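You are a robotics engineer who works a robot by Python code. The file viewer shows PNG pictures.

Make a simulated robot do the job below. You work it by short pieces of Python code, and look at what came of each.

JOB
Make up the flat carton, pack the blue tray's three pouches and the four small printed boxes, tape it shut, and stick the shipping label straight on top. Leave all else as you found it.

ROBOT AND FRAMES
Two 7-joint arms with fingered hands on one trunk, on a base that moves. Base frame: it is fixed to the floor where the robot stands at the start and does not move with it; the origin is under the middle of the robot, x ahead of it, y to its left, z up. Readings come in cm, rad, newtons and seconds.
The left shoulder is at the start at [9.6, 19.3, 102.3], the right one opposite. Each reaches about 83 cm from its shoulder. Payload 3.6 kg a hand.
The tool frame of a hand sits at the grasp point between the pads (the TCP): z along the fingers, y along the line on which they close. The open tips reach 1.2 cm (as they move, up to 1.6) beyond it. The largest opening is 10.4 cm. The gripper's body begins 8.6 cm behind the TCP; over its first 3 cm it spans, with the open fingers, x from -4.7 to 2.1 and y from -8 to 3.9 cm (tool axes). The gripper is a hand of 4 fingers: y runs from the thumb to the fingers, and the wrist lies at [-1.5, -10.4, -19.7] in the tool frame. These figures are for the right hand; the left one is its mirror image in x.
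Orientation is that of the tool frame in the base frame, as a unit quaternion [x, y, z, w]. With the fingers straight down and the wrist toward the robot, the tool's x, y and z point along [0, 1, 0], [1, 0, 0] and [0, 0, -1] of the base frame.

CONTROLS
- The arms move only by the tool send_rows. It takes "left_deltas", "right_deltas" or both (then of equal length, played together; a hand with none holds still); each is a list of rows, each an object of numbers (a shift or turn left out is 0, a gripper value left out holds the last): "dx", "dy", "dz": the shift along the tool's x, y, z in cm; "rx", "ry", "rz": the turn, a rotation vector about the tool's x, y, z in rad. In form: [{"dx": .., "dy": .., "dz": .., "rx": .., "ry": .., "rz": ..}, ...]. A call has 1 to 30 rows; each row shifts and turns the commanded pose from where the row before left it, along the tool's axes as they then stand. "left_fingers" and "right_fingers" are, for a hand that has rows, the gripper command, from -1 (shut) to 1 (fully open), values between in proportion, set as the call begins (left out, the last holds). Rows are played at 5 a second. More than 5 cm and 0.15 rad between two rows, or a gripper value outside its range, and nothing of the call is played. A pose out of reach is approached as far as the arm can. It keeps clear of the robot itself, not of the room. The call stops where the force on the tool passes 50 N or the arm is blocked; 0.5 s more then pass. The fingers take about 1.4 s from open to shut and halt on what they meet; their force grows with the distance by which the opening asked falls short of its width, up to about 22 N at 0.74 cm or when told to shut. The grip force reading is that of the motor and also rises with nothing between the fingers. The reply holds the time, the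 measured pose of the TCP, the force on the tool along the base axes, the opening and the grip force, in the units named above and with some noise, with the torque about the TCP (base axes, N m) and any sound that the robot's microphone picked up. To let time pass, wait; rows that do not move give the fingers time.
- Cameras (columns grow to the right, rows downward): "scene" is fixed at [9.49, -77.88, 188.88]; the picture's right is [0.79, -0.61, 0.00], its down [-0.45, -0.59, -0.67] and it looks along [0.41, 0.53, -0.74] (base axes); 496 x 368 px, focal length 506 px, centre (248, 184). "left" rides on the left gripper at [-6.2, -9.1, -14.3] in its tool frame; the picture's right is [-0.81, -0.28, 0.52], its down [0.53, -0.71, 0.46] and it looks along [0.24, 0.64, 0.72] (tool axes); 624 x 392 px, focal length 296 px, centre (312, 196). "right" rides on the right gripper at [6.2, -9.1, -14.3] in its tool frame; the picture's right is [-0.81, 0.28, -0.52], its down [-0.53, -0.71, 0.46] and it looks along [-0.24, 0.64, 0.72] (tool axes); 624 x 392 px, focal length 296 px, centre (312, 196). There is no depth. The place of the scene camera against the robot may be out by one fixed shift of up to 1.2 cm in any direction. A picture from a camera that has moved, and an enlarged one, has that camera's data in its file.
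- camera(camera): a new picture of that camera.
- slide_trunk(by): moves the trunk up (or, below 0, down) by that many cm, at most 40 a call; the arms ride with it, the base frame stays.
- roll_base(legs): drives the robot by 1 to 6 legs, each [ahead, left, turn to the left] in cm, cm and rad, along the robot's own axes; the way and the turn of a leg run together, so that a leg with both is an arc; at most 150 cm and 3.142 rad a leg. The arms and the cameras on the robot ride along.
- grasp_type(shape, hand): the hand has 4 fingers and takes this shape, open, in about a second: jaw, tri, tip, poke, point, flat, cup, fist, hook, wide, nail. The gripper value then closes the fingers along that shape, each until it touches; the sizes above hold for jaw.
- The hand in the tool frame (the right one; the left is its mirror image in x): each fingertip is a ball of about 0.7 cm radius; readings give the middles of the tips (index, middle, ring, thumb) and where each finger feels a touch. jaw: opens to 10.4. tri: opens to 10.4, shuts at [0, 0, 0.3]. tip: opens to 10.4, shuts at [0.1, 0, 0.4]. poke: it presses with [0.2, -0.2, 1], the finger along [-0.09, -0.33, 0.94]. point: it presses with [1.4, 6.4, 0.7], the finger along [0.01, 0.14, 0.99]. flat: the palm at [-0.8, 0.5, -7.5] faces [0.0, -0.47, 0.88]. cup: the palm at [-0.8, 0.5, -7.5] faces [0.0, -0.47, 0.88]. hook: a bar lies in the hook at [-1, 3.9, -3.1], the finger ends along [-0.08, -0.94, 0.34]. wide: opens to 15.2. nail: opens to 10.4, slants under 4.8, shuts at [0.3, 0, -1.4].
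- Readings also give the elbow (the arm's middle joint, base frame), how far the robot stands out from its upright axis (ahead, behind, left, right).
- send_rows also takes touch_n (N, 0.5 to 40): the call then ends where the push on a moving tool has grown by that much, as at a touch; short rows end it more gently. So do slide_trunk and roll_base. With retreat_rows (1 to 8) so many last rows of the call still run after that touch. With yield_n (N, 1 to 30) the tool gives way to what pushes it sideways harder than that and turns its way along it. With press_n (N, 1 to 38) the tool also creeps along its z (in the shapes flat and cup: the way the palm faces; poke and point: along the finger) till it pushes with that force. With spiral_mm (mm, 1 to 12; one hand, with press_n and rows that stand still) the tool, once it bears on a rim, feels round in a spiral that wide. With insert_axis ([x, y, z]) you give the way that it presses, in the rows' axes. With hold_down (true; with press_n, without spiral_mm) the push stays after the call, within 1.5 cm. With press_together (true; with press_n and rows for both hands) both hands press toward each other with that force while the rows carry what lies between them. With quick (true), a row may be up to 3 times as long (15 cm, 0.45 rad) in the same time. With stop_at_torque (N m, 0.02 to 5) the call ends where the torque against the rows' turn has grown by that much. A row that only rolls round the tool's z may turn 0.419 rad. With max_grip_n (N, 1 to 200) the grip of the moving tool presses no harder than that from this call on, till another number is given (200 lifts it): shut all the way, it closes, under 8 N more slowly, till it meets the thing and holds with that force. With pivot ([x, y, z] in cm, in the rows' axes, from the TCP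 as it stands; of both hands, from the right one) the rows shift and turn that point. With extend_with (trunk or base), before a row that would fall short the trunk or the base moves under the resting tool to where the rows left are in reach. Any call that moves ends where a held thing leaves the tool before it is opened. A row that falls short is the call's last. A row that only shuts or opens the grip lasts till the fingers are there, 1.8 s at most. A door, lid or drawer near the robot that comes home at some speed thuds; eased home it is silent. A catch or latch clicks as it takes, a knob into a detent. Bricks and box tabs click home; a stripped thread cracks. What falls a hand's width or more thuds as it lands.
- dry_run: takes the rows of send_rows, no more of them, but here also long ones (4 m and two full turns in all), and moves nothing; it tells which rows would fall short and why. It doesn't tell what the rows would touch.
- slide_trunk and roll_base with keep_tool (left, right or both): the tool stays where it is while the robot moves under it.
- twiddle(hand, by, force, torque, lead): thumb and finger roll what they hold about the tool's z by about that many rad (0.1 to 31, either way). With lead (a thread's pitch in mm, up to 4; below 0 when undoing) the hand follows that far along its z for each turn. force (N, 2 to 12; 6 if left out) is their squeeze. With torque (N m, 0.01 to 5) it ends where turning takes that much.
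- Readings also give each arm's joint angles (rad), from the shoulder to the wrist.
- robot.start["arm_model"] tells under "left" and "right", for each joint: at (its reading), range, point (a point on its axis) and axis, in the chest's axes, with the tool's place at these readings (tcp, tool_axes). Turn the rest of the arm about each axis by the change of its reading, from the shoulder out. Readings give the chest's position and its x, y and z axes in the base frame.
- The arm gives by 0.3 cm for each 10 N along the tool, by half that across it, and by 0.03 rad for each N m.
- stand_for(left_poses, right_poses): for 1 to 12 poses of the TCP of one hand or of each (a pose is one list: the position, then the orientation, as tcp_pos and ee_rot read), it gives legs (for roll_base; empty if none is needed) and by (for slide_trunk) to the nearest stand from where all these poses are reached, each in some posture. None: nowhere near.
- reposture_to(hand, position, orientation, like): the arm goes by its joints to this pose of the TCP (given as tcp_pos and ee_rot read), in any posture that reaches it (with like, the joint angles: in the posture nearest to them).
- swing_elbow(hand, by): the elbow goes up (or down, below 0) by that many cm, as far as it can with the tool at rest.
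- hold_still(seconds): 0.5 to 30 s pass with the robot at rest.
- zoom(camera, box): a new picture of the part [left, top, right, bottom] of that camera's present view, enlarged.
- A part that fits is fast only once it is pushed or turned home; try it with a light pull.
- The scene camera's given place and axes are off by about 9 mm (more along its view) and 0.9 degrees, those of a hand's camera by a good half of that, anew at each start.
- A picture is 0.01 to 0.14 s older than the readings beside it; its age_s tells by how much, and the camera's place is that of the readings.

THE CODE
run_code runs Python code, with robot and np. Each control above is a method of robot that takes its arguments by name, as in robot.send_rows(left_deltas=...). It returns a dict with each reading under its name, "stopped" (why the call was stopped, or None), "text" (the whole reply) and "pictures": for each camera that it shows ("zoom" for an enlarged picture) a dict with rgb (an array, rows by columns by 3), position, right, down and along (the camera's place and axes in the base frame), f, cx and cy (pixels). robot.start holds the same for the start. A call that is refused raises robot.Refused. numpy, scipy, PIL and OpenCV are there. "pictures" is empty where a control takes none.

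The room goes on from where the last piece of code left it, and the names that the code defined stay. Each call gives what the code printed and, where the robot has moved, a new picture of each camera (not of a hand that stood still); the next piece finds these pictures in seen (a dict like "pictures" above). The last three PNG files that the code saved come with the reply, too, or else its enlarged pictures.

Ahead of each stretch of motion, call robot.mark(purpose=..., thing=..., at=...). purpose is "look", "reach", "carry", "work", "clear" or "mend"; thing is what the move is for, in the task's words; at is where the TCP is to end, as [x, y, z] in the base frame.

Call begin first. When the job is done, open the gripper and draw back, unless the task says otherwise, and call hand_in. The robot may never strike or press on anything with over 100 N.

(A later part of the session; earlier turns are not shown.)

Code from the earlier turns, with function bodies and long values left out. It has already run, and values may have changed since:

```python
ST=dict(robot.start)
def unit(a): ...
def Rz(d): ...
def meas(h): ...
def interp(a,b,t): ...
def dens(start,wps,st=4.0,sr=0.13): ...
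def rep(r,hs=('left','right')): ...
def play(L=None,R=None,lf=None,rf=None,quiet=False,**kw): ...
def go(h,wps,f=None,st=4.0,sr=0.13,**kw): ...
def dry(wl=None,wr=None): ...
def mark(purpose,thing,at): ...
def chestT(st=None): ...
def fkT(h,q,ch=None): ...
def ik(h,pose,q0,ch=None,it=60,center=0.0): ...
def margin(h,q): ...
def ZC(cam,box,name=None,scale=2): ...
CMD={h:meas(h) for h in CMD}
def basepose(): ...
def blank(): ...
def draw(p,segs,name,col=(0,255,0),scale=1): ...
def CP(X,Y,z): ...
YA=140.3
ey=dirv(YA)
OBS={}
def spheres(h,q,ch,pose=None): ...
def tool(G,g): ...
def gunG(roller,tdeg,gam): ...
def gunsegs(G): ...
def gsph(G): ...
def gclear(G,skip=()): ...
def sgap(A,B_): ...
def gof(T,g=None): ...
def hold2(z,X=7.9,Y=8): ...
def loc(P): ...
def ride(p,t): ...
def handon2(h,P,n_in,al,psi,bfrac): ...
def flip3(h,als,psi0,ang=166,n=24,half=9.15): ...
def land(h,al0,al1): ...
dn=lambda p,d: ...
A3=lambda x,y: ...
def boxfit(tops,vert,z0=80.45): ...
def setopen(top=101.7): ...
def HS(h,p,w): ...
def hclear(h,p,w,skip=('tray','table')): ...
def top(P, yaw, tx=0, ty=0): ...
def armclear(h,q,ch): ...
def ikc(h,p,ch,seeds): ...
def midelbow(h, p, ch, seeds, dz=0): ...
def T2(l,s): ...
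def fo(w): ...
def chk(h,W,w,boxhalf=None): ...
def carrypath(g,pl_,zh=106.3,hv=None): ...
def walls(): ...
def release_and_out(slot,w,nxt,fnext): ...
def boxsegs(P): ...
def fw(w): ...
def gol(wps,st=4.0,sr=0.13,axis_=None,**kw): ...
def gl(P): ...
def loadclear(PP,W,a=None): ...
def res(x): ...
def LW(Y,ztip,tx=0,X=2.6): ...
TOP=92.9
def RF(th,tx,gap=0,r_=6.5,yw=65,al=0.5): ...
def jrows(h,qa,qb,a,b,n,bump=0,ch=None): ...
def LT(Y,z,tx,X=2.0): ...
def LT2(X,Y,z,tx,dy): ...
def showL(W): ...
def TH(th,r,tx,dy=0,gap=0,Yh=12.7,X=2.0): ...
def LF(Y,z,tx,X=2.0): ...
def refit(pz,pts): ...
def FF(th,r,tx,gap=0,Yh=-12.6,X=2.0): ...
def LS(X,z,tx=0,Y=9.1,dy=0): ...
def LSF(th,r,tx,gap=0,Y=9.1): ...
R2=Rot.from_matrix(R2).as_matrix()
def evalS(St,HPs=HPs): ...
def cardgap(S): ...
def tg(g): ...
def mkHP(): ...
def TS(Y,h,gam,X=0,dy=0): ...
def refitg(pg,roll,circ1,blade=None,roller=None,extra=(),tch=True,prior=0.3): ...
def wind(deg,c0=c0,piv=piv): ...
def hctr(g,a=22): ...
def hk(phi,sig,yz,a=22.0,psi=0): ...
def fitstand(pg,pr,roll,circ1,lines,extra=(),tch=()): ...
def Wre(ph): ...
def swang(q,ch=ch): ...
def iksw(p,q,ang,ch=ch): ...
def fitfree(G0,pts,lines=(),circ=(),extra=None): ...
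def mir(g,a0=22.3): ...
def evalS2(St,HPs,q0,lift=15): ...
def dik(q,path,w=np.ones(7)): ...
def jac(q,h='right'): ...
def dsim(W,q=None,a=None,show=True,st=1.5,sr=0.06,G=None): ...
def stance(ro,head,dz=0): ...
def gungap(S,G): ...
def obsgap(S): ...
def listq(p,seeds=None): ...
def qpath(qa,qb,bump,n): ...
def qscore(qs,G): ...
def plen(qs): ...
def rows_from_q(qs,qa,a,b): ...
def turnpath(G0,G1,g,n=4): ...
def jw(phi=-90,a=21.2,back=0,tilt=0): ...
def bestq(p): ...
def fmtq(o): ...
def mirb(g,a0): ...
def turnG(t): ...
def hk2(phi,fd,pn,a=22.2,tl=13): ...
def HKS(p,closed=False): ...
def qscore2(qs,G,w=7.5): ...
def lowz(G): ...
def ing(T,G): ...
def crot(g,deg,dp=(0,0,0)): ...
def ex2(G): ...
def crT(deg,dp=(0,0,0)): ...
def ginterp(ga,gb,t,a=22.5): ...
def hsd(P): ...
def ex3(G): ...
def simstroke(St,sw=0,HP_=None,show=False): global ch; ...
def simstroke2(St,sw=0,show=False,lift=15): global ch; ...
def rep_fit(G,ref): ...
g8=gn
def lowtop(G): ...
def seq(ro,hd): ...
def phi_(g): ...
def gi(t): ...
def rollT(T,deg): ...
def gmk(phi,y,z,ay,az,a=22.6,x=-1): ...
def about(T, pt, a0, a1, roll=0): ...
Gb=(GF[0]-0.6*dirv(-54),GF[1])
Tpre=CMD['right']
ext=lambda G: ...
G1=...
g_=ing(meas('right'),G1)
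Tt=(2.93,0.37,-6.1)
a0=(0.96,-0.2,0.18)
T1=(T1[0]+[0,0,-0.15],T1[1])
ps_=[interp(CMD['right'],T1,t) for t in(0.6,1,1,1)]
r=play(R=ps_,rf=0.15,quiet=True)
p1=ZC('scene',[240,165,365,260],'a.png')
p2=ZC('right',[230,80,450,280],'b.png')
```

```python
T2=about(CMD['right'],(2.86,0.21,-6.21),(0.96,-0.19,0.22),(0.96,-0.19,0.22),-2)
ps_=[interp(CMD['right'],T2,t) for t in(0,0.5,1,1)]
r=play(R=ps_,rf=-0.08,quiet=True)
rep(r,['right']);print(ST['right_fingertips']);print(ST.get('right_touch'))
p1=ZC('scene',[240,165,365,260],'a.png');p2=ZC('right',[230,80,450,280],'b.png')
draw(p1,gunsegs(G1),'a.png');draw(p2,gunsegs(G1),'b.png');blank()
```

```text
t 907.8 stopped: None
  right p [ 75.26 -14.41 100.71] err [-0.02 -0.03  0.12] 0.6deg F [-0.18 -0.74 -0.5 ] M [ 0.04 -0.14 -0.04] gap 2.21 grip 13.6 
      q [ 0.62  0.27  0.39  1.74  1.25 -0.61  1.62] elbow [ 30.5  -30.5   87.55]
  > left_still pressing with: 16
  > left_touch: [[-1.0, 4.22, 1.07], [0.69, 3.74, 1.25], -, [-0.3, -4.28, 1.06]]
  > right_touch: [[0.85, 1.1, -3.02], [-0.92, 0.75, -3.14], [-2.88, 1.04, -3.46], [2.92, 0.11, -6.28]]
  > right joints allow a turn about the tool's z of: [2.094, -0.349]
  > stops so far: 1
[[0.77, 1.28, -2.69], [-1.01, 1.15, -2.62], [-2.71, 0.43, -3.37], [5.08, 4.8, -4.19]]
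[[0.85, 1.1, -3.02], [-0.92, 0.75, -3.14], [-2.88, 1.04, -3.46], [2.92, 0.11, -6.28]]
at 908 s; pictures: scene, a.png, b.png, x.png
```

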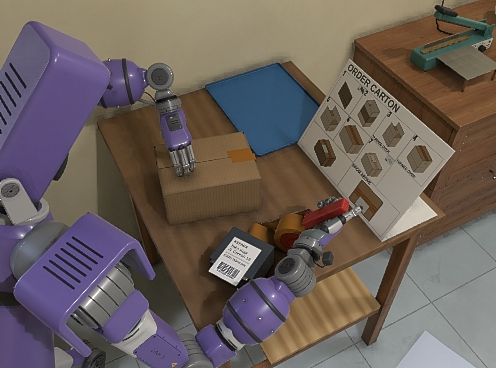

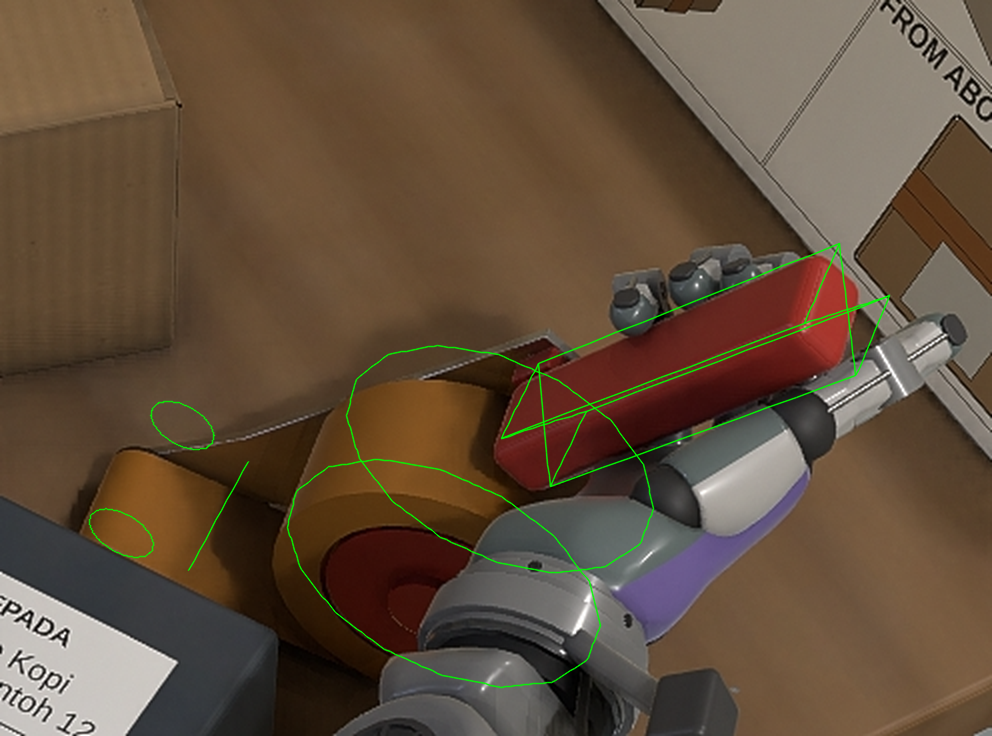

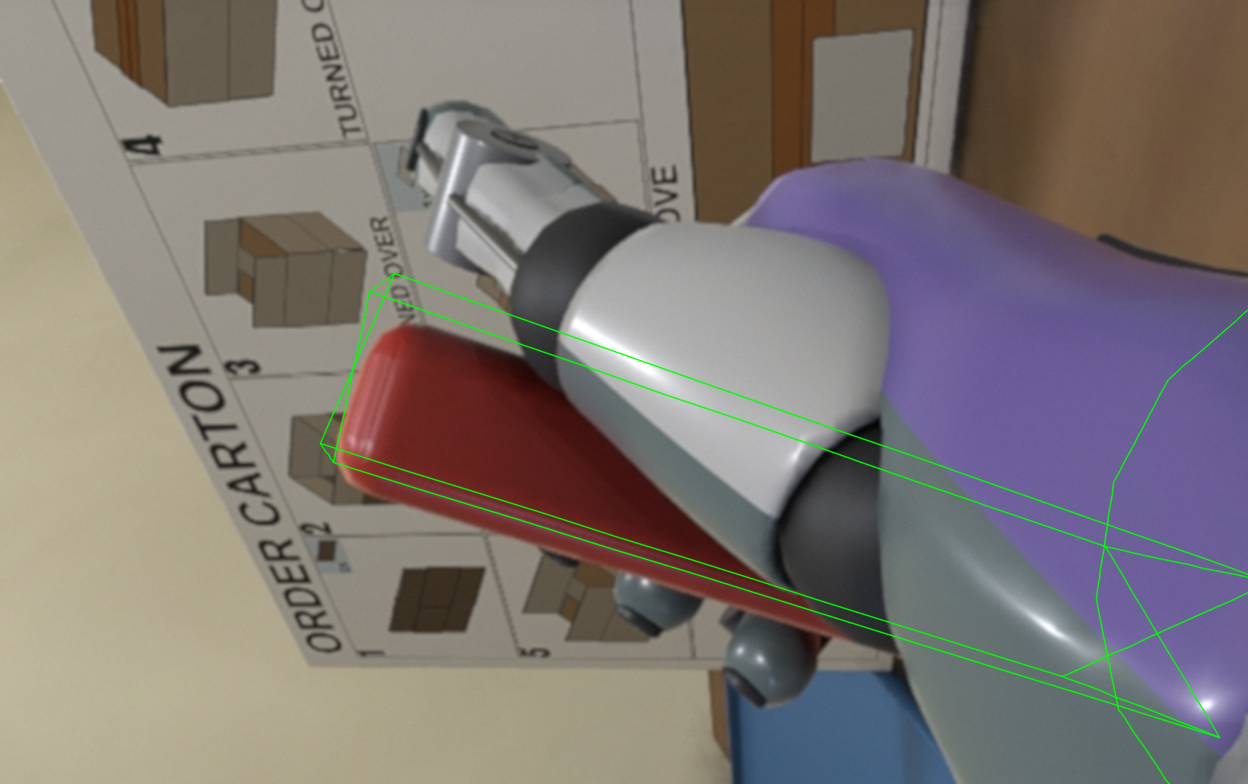

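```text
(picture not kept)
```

```python
p1=ZC('scene',[240,165,365,260],'a.png');p2=ZC('right',[230,80,450,280],'b.png');p3=ZC('right',[420,60,624,260],'c.png')
```

```text
at 908 s; pictures: a.png, b.png, c.png
```

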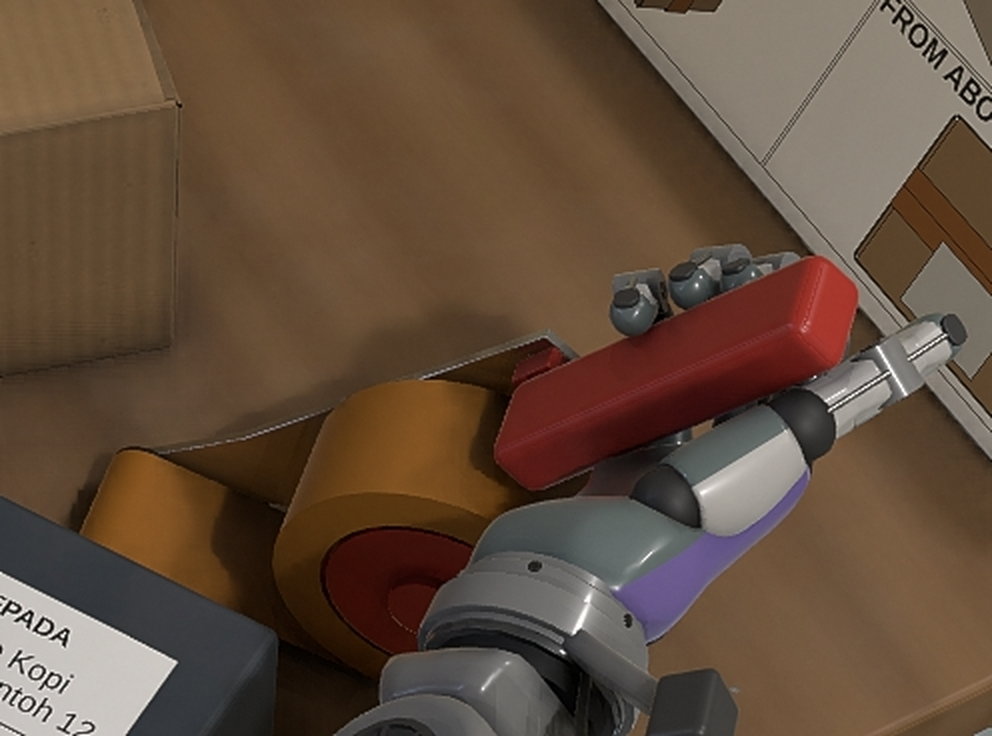

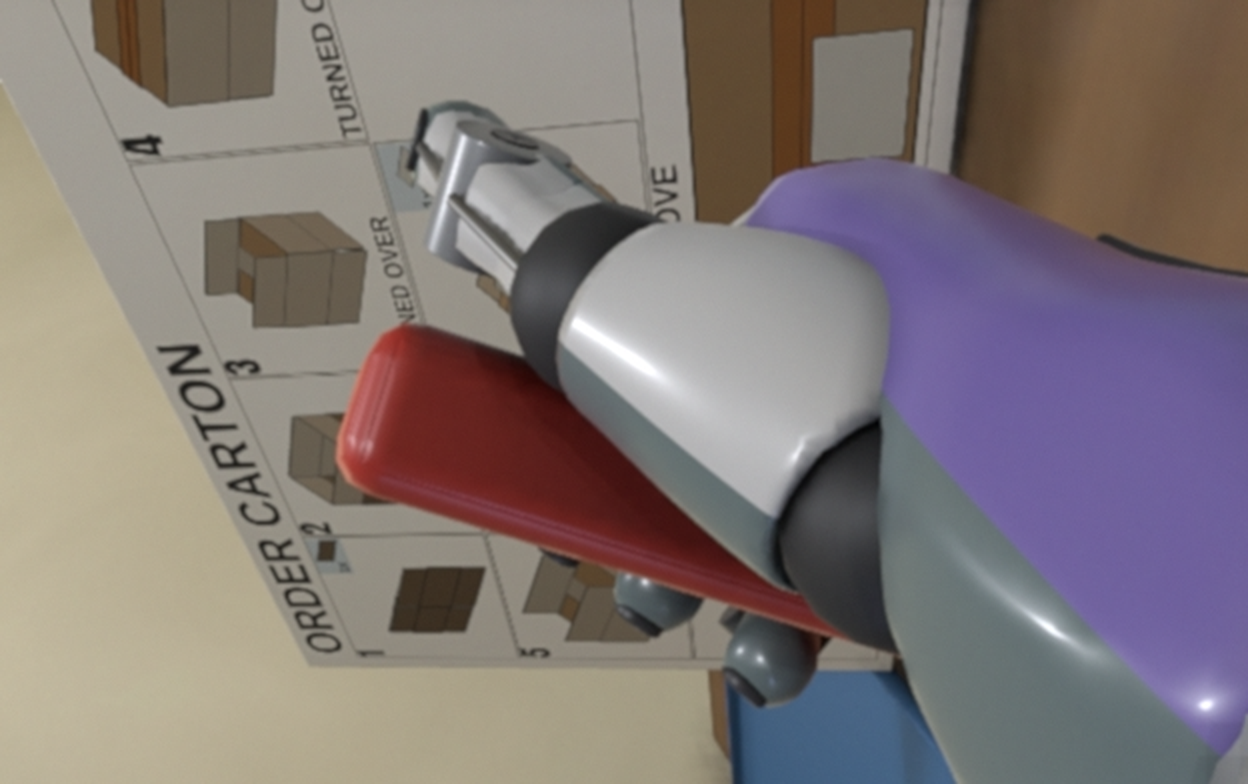

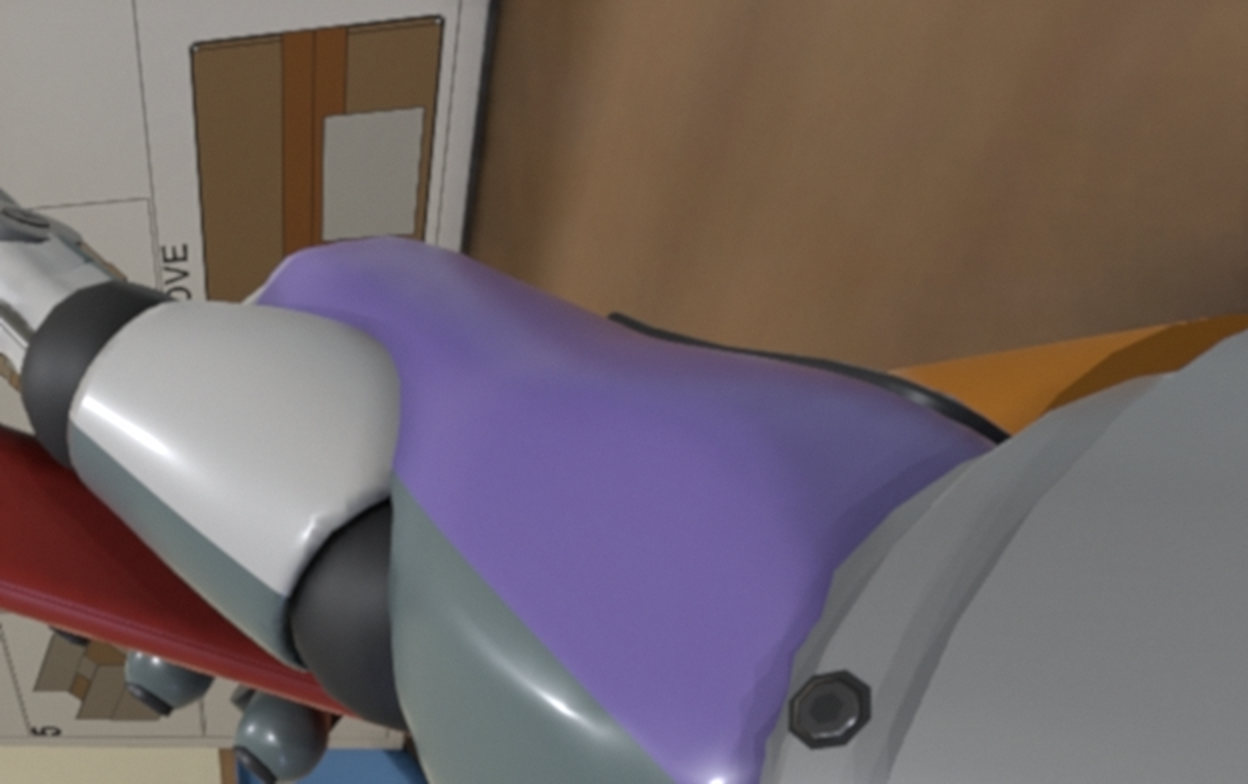

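```python
TC=[t for t in ST['right_touch'] if t]
def hsil(p,uvs):  # rays that graze the rounded handle
    def f(G):
        o=[]
        for uv in uvs:
            d=unit(p['along']*p['f']+p['right']*(uv[0]-p['cx'])+p['down']*(uv[1]-p['cy']))
            P0=(p['position']-G[0])@G[1];dd=d@G[1];t0=(np.array([23,3.6,0])-P0)@dd
            ts=t0+np.linspace(-9,9,361);P=P0+ts[:,None]*dd
            q=np.abs(P-[22.8,3.6,0])-[6.0,0.65,1.15]
            o.append((np.linalg.norm(np.maximum(q,0),axis=1)+np.minimum(q.max(1),0)-0.4).min())
        return o
    return f
s1=hsil(p1,[(560,368),(700,305),(560,477),(720,414),(858,300),(497,450)]);s2=hsil(p2,[(420,503),(600,565),(800,623),(440,331),(510,353),(358,380)])
ext=lambda G:list(0.7*np.array(ex3(G)))+s1(G)+s2(G)
G2=fitfree(G1,[],[],[(p1,[(274,575),(283,530),(330,497),(380,493),(450,510),(300,632),(335,660)],(10.5,5.95,-2.55,5.4)),(p1,[(345,402),(400,380),(450,385)],(10.5,5.95,2.55,5.4)),(p1,[(120,452),(135,448),(155,453)],(0,0,2.55,1.2))],ext)
print(G2[0],G2[1].round(2),lowz(G2),gclear(G2));g_=ing(meas('right'),G2);print(phi_(g_),hctr(g_,22.6),g_[1][0].round(2))
draw(p1,gunsegs(G2),'a.png');draw(p2,gunsegs(G2),'b.png');blank()
```

```text
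res [ 0.07  0.07  0.03  0.06  0.21  0.07  0.02  0.19  0.19  0.36  0.12  0.14  0.1   0.12  0.18  0.31  0.24  0.13  0.04 -0.25 -0.02  0.05  0.08 -0.06  0.05  0.04  0.01  0.02  0.13]
[61.17 -4.57 81.21] [[ 0.43  0.51  0.74]
 [-0.47 -0.58  0.67]
 [ 0.77 -0.64 -0.01]] [-0.07  0.03] (-0.1, 'table')
36.34583791325041 [-1.72  0.87 -5.38] [ 0.96 -0.16  0.25]
at 908 s; pictures: a.png, b.png, x.png
```

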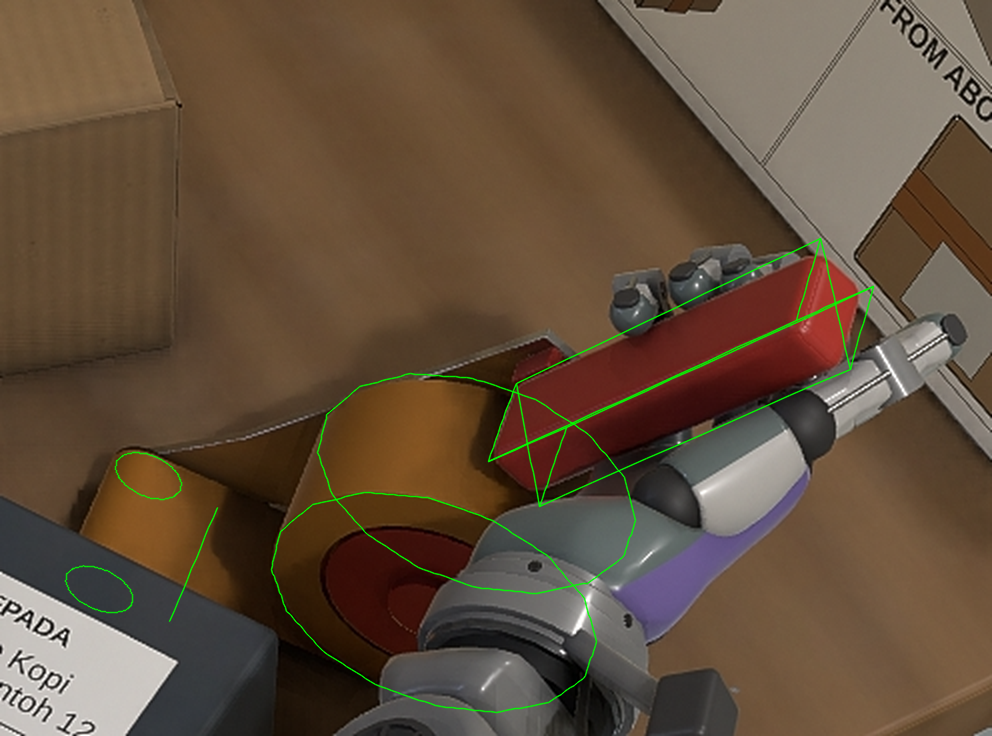

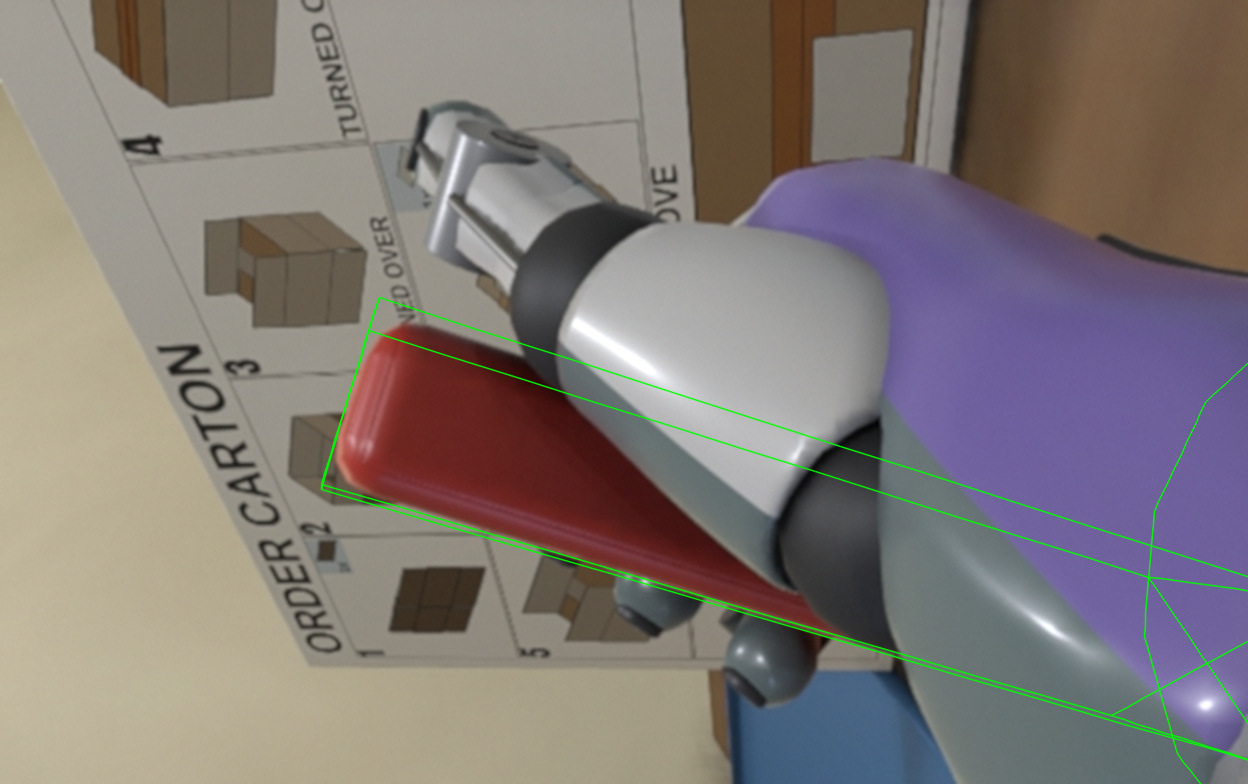

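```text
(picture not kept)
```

```python
T3=about(CMD['right'],(2.9,0.11,-6.28),(0.96,-0.16,0.25),(0.96,-0.16,0.25),-6)
hc=G2[0]+G2[1]@np.array([23,3.6,0])
Ry_=Rz(-3)
T3=(hc+Ry_@(T3[0]-hc)+[0.3,0.3,0.2],Ry_@T3[1])
dsim([T3])
ps_=[interp(CMD['right'],T3,t) for t in(0.4,0.75,1,1,1,1)]
r=play(R=ps_,rf=-1,quiet=True)
rep(r,['right']);print(ST['right_fingertips']);print(ST.get('right_touch'))
p1=ZC('scene',[240,165,365,260],'a.png');p2=ZC('right',[230,80,450,280],'b.png');blank()
```

```text
[ 76. -14. 100.] [ 0.7  0.2  0.4  1.8  0.9 -0.6  1.9] e0.0 m0.58 (3.0, 'label') (6.8, 'printer', 17) elb [ 30. -28.  87.]
t 909.5 stopped: None
  right p [ 76.35 -14.44 100.43] err [ 0.02 -0.16  0.02] 0.5deg F [ 0.74 -0.18  0.2 ] M [ 0.23 -0.06 -0.02] gap 1.57 grip 21.6 
      q [ 0.64  0.2   0.39  1.81  0.86 -0.61  1.91] elbow [ 30.44 -28.55  86.92]
  > left_mean force: [-0.49, -2.01, 17.06]
  > left_still pressing with: 16
  > left_touch: [[-0.97, 3.84, 1.2], [0.72, 3.55, 1.15], -, [-0.4, -4.33, 1.18]]
  > right_mean force: [0.44, 0.17, 0.01]
  > right_touch: [[0.77, 0.41, -3.53], [-0.91, 0.16, -3.74], [-2.52, 0.34, -4.16], [2.29, -0.7, -6.91]]
  > right joints allow a turn about the tool's z of: [2.443, -2.443]
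  > stops so far: 1
[[0.8, 0.67, -3.17], [-0.96, 0.49, -3.31], [-2.67, -0.22, -4.19], [4.99, 4.82, -4.23]]
[[0.77, 0.41, -3.53], [-0.91, 0.16, -3.74], [-2.52, 0.34, -4.16], [2.29, -0.7, -6.91]]
at 910 s; pictures: scene, right, a.png, b.png, x.png
```

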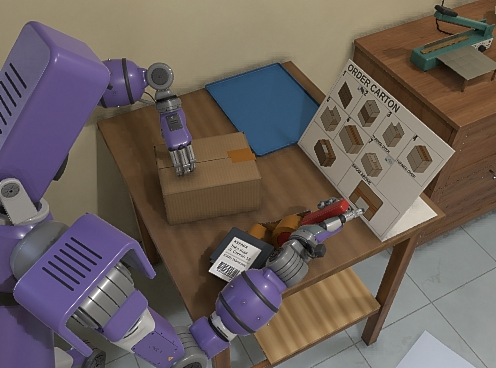

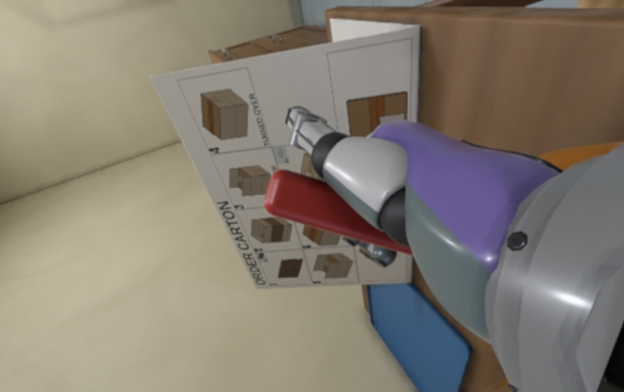

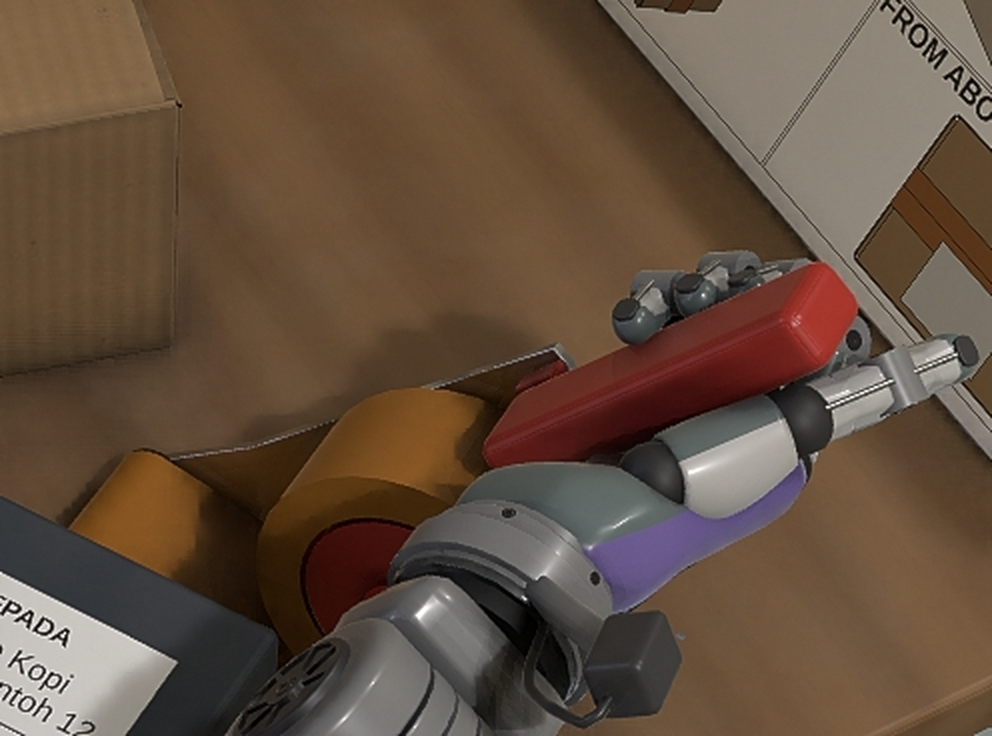

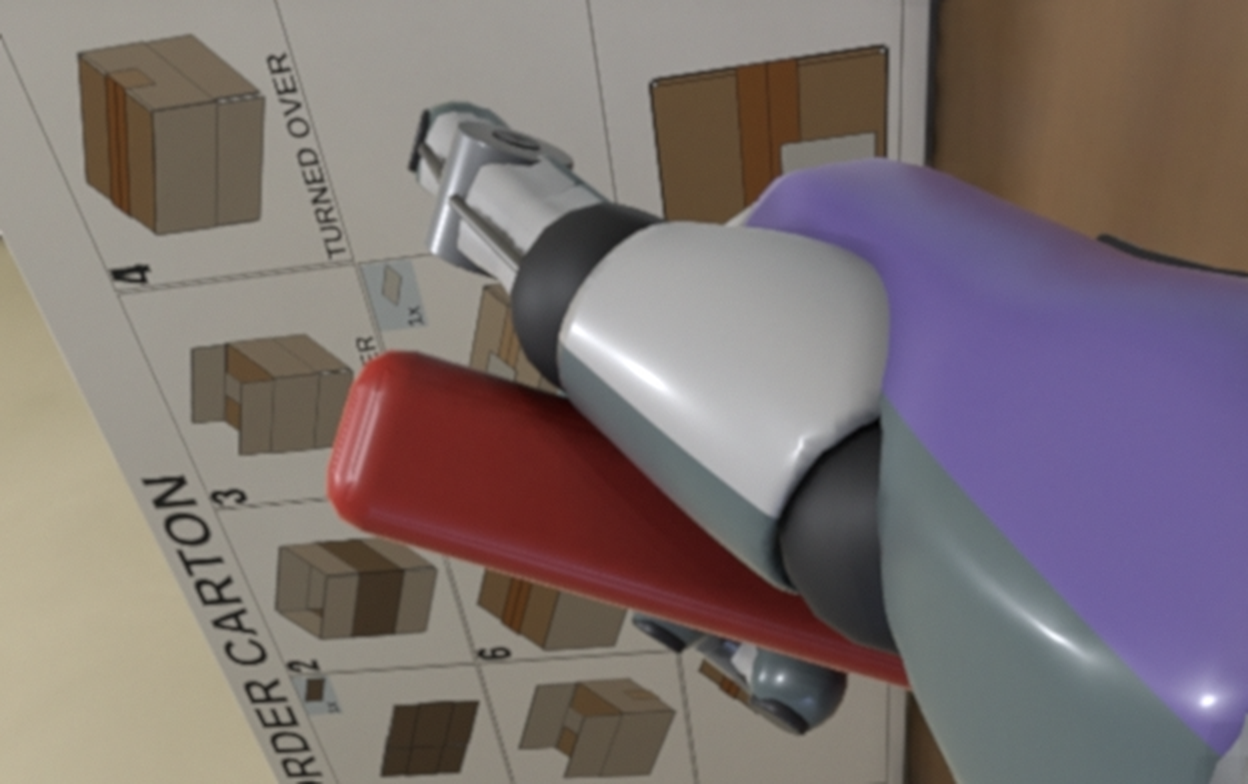

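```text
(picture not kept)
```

```python
TC=[t for t in ST['right_touch'] if t]
s1=hsil(p1,[(560,377),(700,316),(780,277),(560,461),(720,404),(859,305),(484,450)]);s2=hsil(p2,[(420,553),(600,606),(880,679),(440,362),(540,390),(342,430)])
ext=lambda G:list(0.7*np.array(ex3(G)))+s1(G)+s2(G)
G3=fitfree(G2,[],[],[(p1,[(258,560),(266,520),(290,487),(335,477),(400,487),(262,600)],(10.5,5.95,-2.55,5.4)),(p1,[(355,405),(400,388),(450,391)],(10.5,5.95,2.55,5.4)),(p1,[(125,455),(140,450),(160,455)],(0,0,2.55,1.2))],ext)
print(G3[0],G3[1].round(2),lowz(G3),gclear(G3,('table',)));g11=ing(meas('right'),G3);print(phi_(g11),hctr(g11,22.6),g11[1][0].round(2))
draw(p1,gunsegs(G3),'a.png');draw(p2,gunsegs(G3),'b.png');blank()
```

```text
res [ 0.18  0.13  0.05  0.1   0.21  0.08  0.15  0.21  0.28  0.17  0.1   0.06  0.11  0.15  0.2   0.26  0.08 -0.09 -0.08 -0.54 -0.15  0.07  0.1   0.02  0.06  0.02  0.05  0.07  0.12]
[61.07 -4.5  81.52] [[ 0.45  0.33  0.83]
 [-0.46 -0.71  0.53]
 [ 0.77 -0.62 -0.17]] [-0.14  0.09] (2.0, 'printer')
41.271740324856935 [-1.67  0.08 -5.97] [ 0.95 -0.14  0.29]
at 910 s; pictures: a.png, b.png, x.png
```

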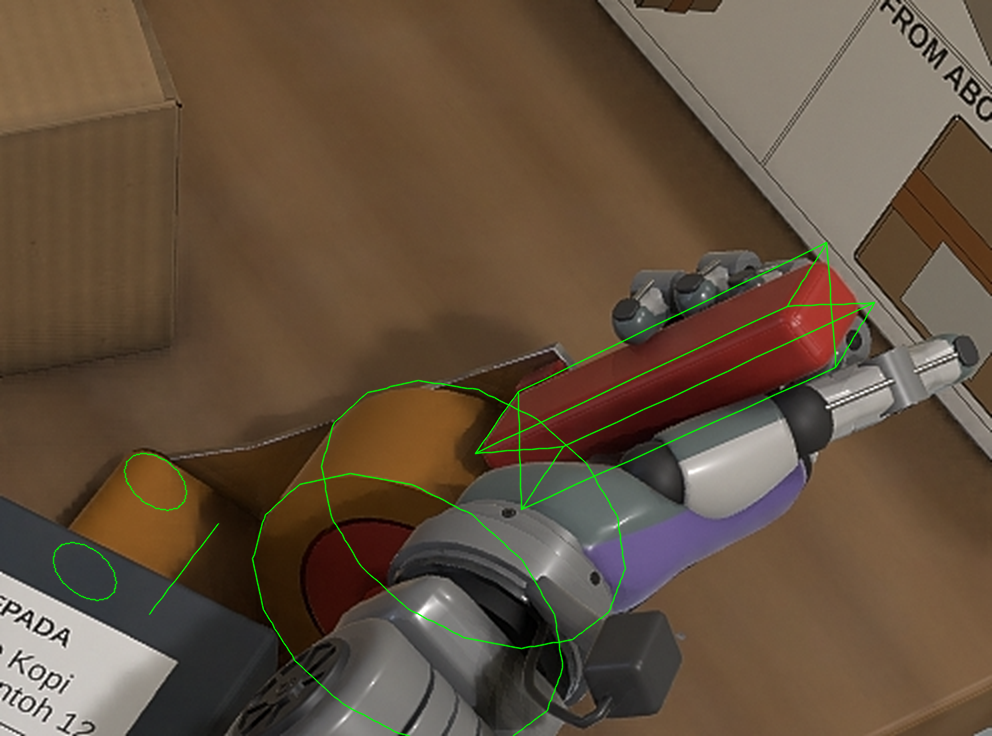

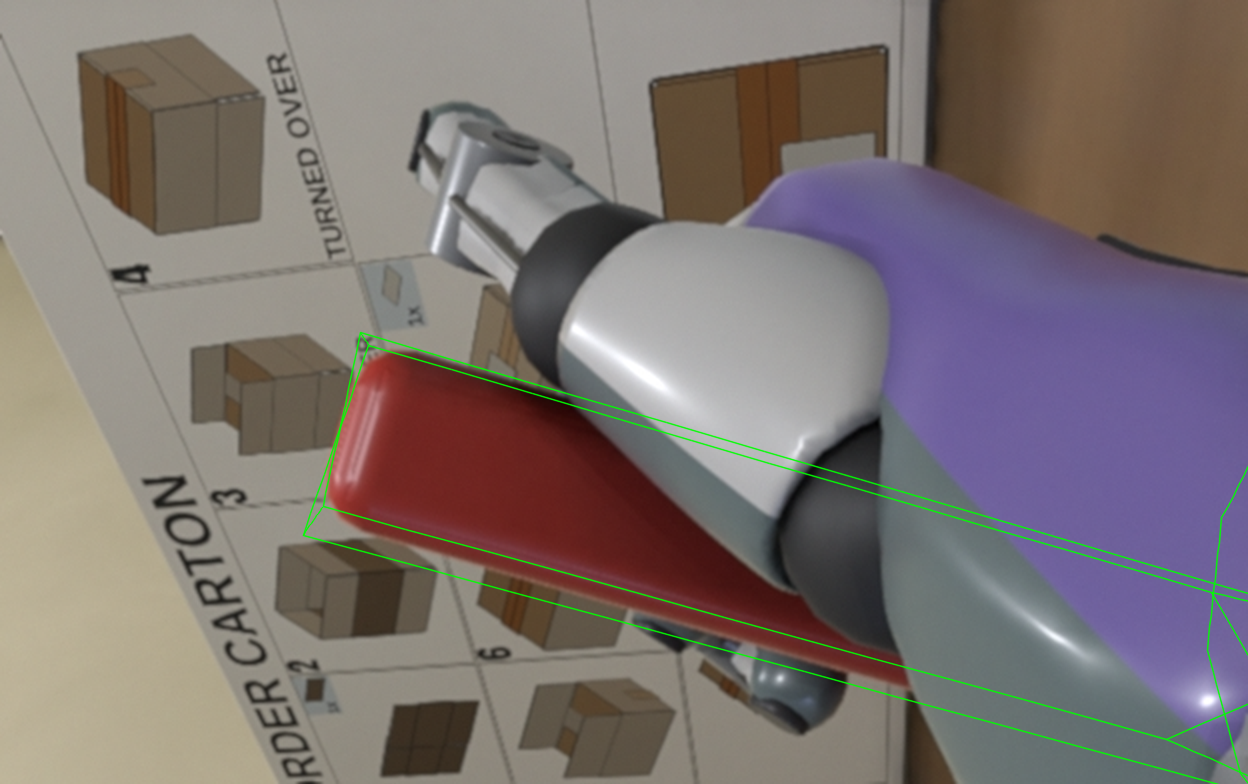

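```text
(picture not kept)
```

```python
print(basepose(),list(OBS.keys()),R2)
rep(ST,['left'])
```

```text
(np.float64(5.622581133847258), np.float64(-10.996321266373808), np.float64(26.788733853924693)) ['table', 'wall', 'printer', 'label', 'carton', 'tray'] [[ 0.34  0.88 -0.34]
 [ 0.66 -0.48 -0.58]
 [-0.67 -0.02 -0.74]]
t 909.5 stopped: None
  left p [49.87 17.04 94.28] err [-0.05 -0.15  0.06] 0.3deg F [ 0.25 -2.09 15.8 ] M [-0.12 -0.    0.02] gap 6.01 grip 0.0 
      q [ 1.94  0.47 -1.45  1.23  2.08 -1.46 -1.42] elbow [ 23.76  32.43 113.59]
  > left_mean force: [-0.49, -2.01, 17.06]
  > left_still pressing with: 16
  > left_touch: [[-0.97, 3.84, 1.2], [0.72, 3.55, 1.15], -, [-0.4, -4.33, 1.18]]
  > right_mean force: [0.44, 0.17, 0.01]
  > right_touch: [[0.77, 0.41, -3.53], [-0.91, 0.16, -3.74], [-2.52, 0.34, -4.16], [2.29, -0.7, -6.91]]
  > right joints allow a turn about the tool's z of: [2.443, -2.443]
  > stops so far: 1
at 910 s; pictures: none, as the robot has not moved
```

```python
ch=chestT();g_act=g11
qL0=np.array(ST['left_joint angles'])
SL0=np.r_[spheres('left',qL0,ch),HS('left',meas('left'),6)]
qL2=ik('left',hold2(93.6,7.8,9),qL0,ch) if False else None
def simst(g,W,q=None,a=None,SL=SL0,every=True):
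    q=np.array(ST['right_joint angles']) if q is None else q;a=a or CMD['right']
    for G in W:
        w=tool(G,g);ps_=dens(a,[w],1.5,0.06);o=dik(q,ps_);q=o[-1];a=w
        e=max(np.linalg.norm(fkT('right',x,ch)[0]-p[0]) for x,p in zip(o,ps_))
        gl=min(sgap(np.r_[spheres('right',x,ch),HKS(p,True),gsph(gof(p,g))],SL) for x,p in zip(o,ps_))
        print(loc(G[0])-[0,0,TOP],'gam %.0f'%np.degrees(np.arctan2(G[1][2,0],G[1][:,0]@ey)),q.round(1),'e%.1f m%.2f'%(e,min(margin('right',x) for x in o)),min(armclear('right',x,ch) for x in o),'gun',min(gclear(gof(p,g),('table',)) for p in ps_),'L',gl,'elb',fkT('right',q,ch)[2][3].round(0))
    return q,a
GG=lambda Y,h,gam,X=0,dy=0:gunG(CP(X,Y,TOP+h),YA+dy,gam)
print(np.degrees(np.arctan2(G3[1][2,0],G3[1][:,0]@ey)),loc(G3[0]))
for g in(g11,g8):
    W=[(G3[0]+[1.5,0.5,4],G3[1]),GG(-20,-3,120,-11,-22),GG(-17,-4.5,110),GG(-14.25,-5,110),GG(-14.25,-0.8,108),GG(-14.0,0.6,95),GG(-12.5,1.2,82),GG(-8,1.2,76),GG(-3,1.2,74),GG(4,1.2,60),GG(12,1.2,35),GG(14.2,0,20),GG(14.2,-5,15),GG(14.2,-5,52)]
    simst(g,W);print()
blank()
```

```text
125.90712962619428 [-17.55  -9.01  81.52]
[-16.67 -10.32  -7.38] gam 126 [ 0.8  0.2  0.4  1.8  0.8 -0.7  2. ] e0.0 m0.61 (3.3, 'label') gun (2.5, 'printer') L 19.6 elb [ 33. -27.  88.]
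[-11. -20.  -3.] gam 118 [ 1.3  0.4  0.2  1.1  1.6 -0.8  1.2] e0.0 m0.65 (4.0, 'label') gun (3.1, 'carton') L 19.7 elb [ 46. -26.  99.]
[ -0.  -17.   -4.5] gam 110 [ 1.8  0.2 -0.4  0.2  2.2 -1.   0.5] e1.7 m0.19 (7.3, 'label') gun (2.7, 'carton') L 19.9 elb [ 50. -17. 111.]
[ -0.   -14.25  -5.  ] gam 110 [ 1.6  0.3 -0.4  0.5  2.2 -0.9  0.6] e0.6 m0.19 (12.4, 'printer') gun (-0.0, 'carton') L 17.5 elb [ 49. -19. 107.]
[ -0.   -14.25  -0.8 ] gam 108 [ 1.7  0.3 -0.5  0.7  2.2 -0.8  0.7] e0.0 m0.50 (13.2, 'printer') gun (-0.0, 'carton') L 16.5 elb [ 50. -20. 107.]
[  0.  -14.    0.6] gam 95 [ 1.6  0.4 -0.6  1.1  2.1 -0.6  0.8] e0.0 m0.69 (12.7, 'label') gun (-0.2, 'carton') L 16.2 elb [ 49. -24. 105.]
[ -0.  -12.5   1.2] gam 82 [ 1.5  0.5 -0.7  1.4  1.9 -0.4  0.9] e0.0 m0.81 (12.4, 'label') gun (-0.5, 'carton') L 14.5 elb [ 49. -27. 104.]
[ 0.  -8.   1.2] gam 76 [ 1.6  0.7 -1.   1.7  1.5 -0.2  1.4] e0.0 m0.84 (13.3, 'label') gun (-0.2, 'carton') L 8.3 elb [ 50. -30. 107.]
[-0.  -3.   1.2] gam 74 [ 1.4  0.6 -0.8  1.9  0.9 -0.4  1.8] e0.0 m0.66 (11.4, 'label') gun (-0.2, 'carton') L 3.7 elb [ 48. -28. 102.]
[-0.   4.   1.2] gam 60 [ 1.3  0.3 -0.8  2.1  0.4 -0.7  1.8] e0.0 m0.39 (4.8, 'label') gun (-0.3, 'carton') L -4.3 elb [ 44. -22.  97.]
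[ 0.  12.   1.2] gam 35 [ 1.1  0.1 -1.2  2.2 -0.1 -0.9  1.6] e0.0 m0.30 (3.1, 'label') gun (-0.6, 'carton') L -4.4 elb [ 38. -16.  92.]
[ 0.  14.2  0. ] gam 20 [ 1.1  0.  -1.4  2.1 -0.4 -0.9  1.5] e0.0 m0.31 (3.3, 'label') gun (-0.9, 'carton') L -2.5 elb [ 35. -16.  91.]
[ 0.  14.2 -5. ] gam 15 [ 0.9  0.1 -1.4  2.  -0.6 -0.7  1.5] e0.0 m0.42 (4.8, 'table') gun (-0.1, 'carton') L -0.6 elb [ 33. -18.  89.]
[ 0.  14.2 -5. ] gam 52 [ 1.   0.1 -1.1  2.2 -0.1 -0.7  1.8] e0.0 m0.33 (4.7, 'label') gun (-1.2, 'carton') L -0.4 elb [ 37. -19.  91.]

[-16.67 -10.32  -7.38] gam 126 [ 0.8  0.2  0.4  1.8  0.6 -1.   2.2] e0.0 m0.60 (3.3, 'label') gun (3.5, 'printer') L 19.6 elb [ 35. -27.  89.]
[-11. -20.  -3.] gam 118 [ 1.3  0.4  0.2  1.1  1.2 -0.9  1.5] e0.0 m0.64 (5.0, 'label') gun (3.1, 'carton') L 19.7 elb [ 47. -25. 100.]
[ -0.  -17.   -4.5] gam 110 [ 1.8  0.2  0.1  0.3  1.4 -1.   0.8] e0.9 m0.22 (7.8, 'label') gun (2.7, 'carton') L 19.9 elb [ 50. -17. 112.]
[ -0.   -14.25  -5.  ] gam 110 [ 1.6  0.1  0.1  0.6  1.4 -1.   1. ] e0.0 m0.32 (13.4, 'label') gun (-0.0, 'carton') L 17.5 elb [ 49. -16. 106.]
[ -0.   -14.25  -0.8 ] gam 108 [ 1.6  0.2  0.   0.8  1.3 -1.   1.2] e0.0 m0.55 (13.3, 'label') gun (-0.0, 'carton') L 16.5 elb [ 49. -17. 107.]
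[  0.  -14.    0.6] gam 95 [ 1.5  0.2 -0.   1.2  1.2 -1.   1.3] e0.0 m0.55 (9.7, 'label') gun (-0.2, 'carton') L 16.2 elb [ 47. -17. 103.]
[ -0.  -12.5   1.2] gam 82 [ 1.4  0.1 -0.1  1.5  1.  -1.   1.3] e0.0 m0.54 (6.3, 'label') gun (-0.5, 'carton') L 14.5 elb [ 45. -17.  99.]
[ 0.  -8.   1.2] gam 76 [ 1.3  0.1 -0.2  1.7  0.9 -1.   1.4] e0.0 m0.51 (4.0, 'label') gun (-0.2, 'carton') L 8.4 elb [ 43. -17.  96.]
[-0.  -3.   1.2] gam 74 [ 1.2  0.  -0.3  1.9  0.7 -1.   1.5] e0.0 m0.45 (3.0, 'label') gun (-0.2, 'carton') L 3.7 elb [ 40. -16.  95.]
[-0.   4.   1.2] gam 60 [ 1.  -0.1 -0.5  2.2  0.3 -1.1  1.6] e0.0 m0.34 (2.9, 'label') gun (-0.3, 'carton') L -4.3 elb [ 35. -14.  92.]
[ 0.  12.   1.2] gam 35 [ 0.8 -0.2 -1.   2.2 -0.3 -1.   1.4] e0.0 m0.24 (5.0, 'label') gun (-0.6, 'carton') L -4.2 elb [ 27. -14.  89.]
[ 0.  14.2  0. ] gam 20 [ 0.7 -0.1 -1.2  2.1 -0.6 -0.8  1.4] e0.0 m0.25 (8.2, 'table') gun (-0.9, 'carton') L -1.3 elb [ 24. -16.  87.]
[ 0.  14.2 -5. ] gam 15 [ 0.6 -0.1 -1.2  1.9 -0.8 -0.6  1.5] e0.0 m0.29 (9.5, 'table') gun (-0.1, 'carton') L -0.2 elb [ 23. -19.  86.]
[ 0.  14.2 -5. ] gam 52 [ 0.8 -0.1 -0.9  2.2 -0.2 -0.9  1.6] e0.0 m0.30 (7.5, 'table') gun (-1.1, 'carton') L -1.8 elb [ 27. -16.  88.]
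at 910 s; pictures: x.png
```

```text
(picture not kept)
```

```python
W=[(G3[0]+[1.2,0.3,3],G3[1]),GG(-12.5,0.5,118,-14.5,-28),GG(-14.5,3.2,108,-6,-10),GG(-15.6,2.2,106)]
simst(g11,W+[GG(-15.4,-4.8,108),GG(-14.25,-4.8,108)])
print(np.degrees(np.arctan2(G3[1][1,0],G3[1][0,0])), YA)
print(G3[1].round(2));print(GG(-12.5,0.5,118,-14.5,-28)[1].round(2))
dry(None,[tool(G,g11) for G in W]);blank()
```

```text
[-16.94 -10.08  -8.38] gam 126 [ 0.7  0.2  0.4  1.8  0.8 -0.7  2. ] e0.0 m0.61 (3.4, 'label') gun (2.4, 'printer') L 20.1 elb [ 32. -28.  88.]
[-14.5 -12.5   0.5] gam 115 [ 1.   0.4  0.2  1.7  1.1 -0.7  1.8] e0.0 m0.63 (3.9, 'label') gun (2.5, 'carton') L 17.7 elb [ 40. -29.  93.]
[ -6.  -14.5   3.2] gam 108 [ 1.4  0.3  0.   1.3  1.4 -0.8  1.3] e0.0 m0.72 (6.4, 'label') gun (0.3, 'carton') L 16.3 elb [ 47. -23. 100.]
[ -0.  -15.6   2.2] gam 106 [ 1.7  0.2  0.   0.6  1.6 -1.   0.8] e0.0 m0.58 (8.5, 'label') gun (2.0, 'carton') L 16.5 elb [ 49. -17. 109.]
[ -0.  -15.4  -4.8] gam 108 [ 1.7  0.2  0.1  0.3  1.7 -1.   0.5] e0.0 m0.31 (13.7, 'carton') gun (1.2, 'carton') L 17.7 elb [ 49. -17. 109.]
[ -0.   -14.25  -4.8 ] gam 108 [ 1.6  0.2  0.1  0.6  1.7 -1.   0.7] e0.0 m0.55 (12.1, 'printer') gun (-0.0, 'carton') L 17.4 elb [ 48. -17. 105.]
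-45.43625873345452 164.6
[[ 0.45  0.33  0.83]
 [-0.46 -0.71  0.53]
 [ 0.77 -0.62 -0.17]]
[[ 0.34  0.64  0.69]
 [-0.32 -0.61  0.73]
 [ 0.88 -0.47  0.  ]]
every row is in reach
right fingertips at the last pose, as now bent (base frame): [[82.9, -4.0, 119.1], [81.9, -3.5, 117.6], [80.6, -3.9, 116.0], [88.5, -5.1, 120.7]]
at 910 s; pictures: scene, x.png
```

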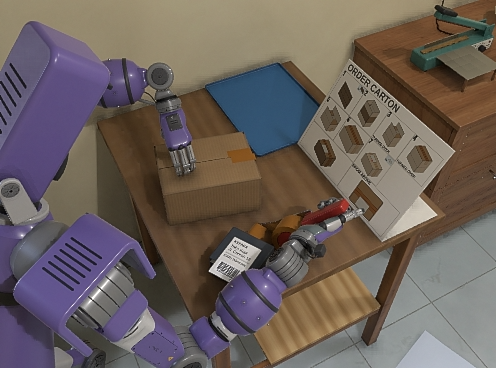

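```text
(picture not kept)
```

```python
W=[(G3[0]+[1.2,0.3,3],G3[1]),GG(-12.8,1.5,118,-16,-28),GG(-15.2,5,108,-7.5,-11),GG(-15.8,3,106)]
simst(g11,W)
Wt=[tool(G,g11) for G in W]
mark('carry','tape gun to the far end wall of the carton',Wt[-1][0])
r=go('right',Wt+[Wt[-1]],st=2.5,sr=0.08,quiet=True);rep(r,['right']);print(ST['right_fingertips'])
p1=ZC('scene',[240,30,380,175],'a.png');p2=ZC('right',[230,80,450,280],'b.png');blank()
```

```text
[-16.94 -10.08  -8.38] gam 126 [ 0.7  0.2  0.4  1.8  0.8 -0.7  2. ] e0.0 m0.61 (3.4, 'label') gun (2.4, 'printer') L 20.1 elb [ 32. -28.  88.]
[-16.  -12.8   1.5] gam 115 [ 1.   0.4  0.3  1.8  1.1 -0.7  1.8] e0.0 m0.63 (4.0, 'label') gun (3.3, 'printer') L 18.5 elb [ 40. -30.  93.]
[ -7.5 -15.2   5. ] gam 108 [ 1.4  0.4  0.   1.3  1.4 -0.8  1.3] e0.0 m0.75 (7.1, 'label') gun (2.2, 'carton') L 17.1 elb [ 47. -24. 101.]
[ -0.  -15.8   3. ] gam 106 [ 1.7  0.2  0.   0.6  1.6 -1.   0.8] e0.0 m0.57 (9.0, 'label') gun (2.8, 'carton') L 17.1 elb [ 50. -17. 109.]
t 911.6 stopped: stopped in row 9 (right hand): the held thing left the tool; the commanded pose is now the measured one
  right p [ 77.22 -10.47 114.14] err [ -3.48 -23.09  -6.56] 34.5deg F [-0.25 -0.35 -0.2 ] M [-0.03  0.02  0.04] gap 0.14 grip 22.1 
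      q [ 0.89  0.37  0.3   1.78  1.05 -0.73  1.83] elbow [ 38.43 -29.73  91.78]
  > left_still pressing with: 16
  > left_touch: [[-1.01, 3.9, 1.25], [0.63, 3.69, 1.24], -, [-0.35, -4.08, 1.07]]
  > right joints allow a turn about the tool's z of: [2.094, -2.443]
  > stops so far: 1
  > stopped in row 9 (right hand): the held thing left the tool; the commanded pose is now the measured one
t 911.6 stopped: stopped in row 9 (right hand): the held thing left the tool; the commanded pose is now the measured one
  right p [ 77.22 -10.47 114.14] err [0. 0. 0.] 0.0deg F [-0.25 -0.35 -0.2 ] M [-0.03  0.02  0.04] gap 0.14 grip 22.1 
      q [ 0.89  0.37  0.3   1.78  1.05 -0.73  1.83] elbow [ 38.43 -29.73  91.78]
  > left_still pressing with: 16
  > left_touch: [[-1.01, 3.9, 1.25], [0.63, 3.69, 1.24], -, [-0.35, -4.08, 1.07]]
  > right joints allow a turn about the tool's z of: [2.094, -2.443]
  > stops so far: 1
  > stopped in row 9 (right hand): the held thing left the tool; the commanded pose is now the measured one
[[0.7, 0.02, -5.12], [-1.0, -0.11, -5.04], [-2.71, -0.63, -5.83], [3.95, 5.28, -4.36]]
at 913 s; pictures: scene, right, a.png, b.png, x.png
```

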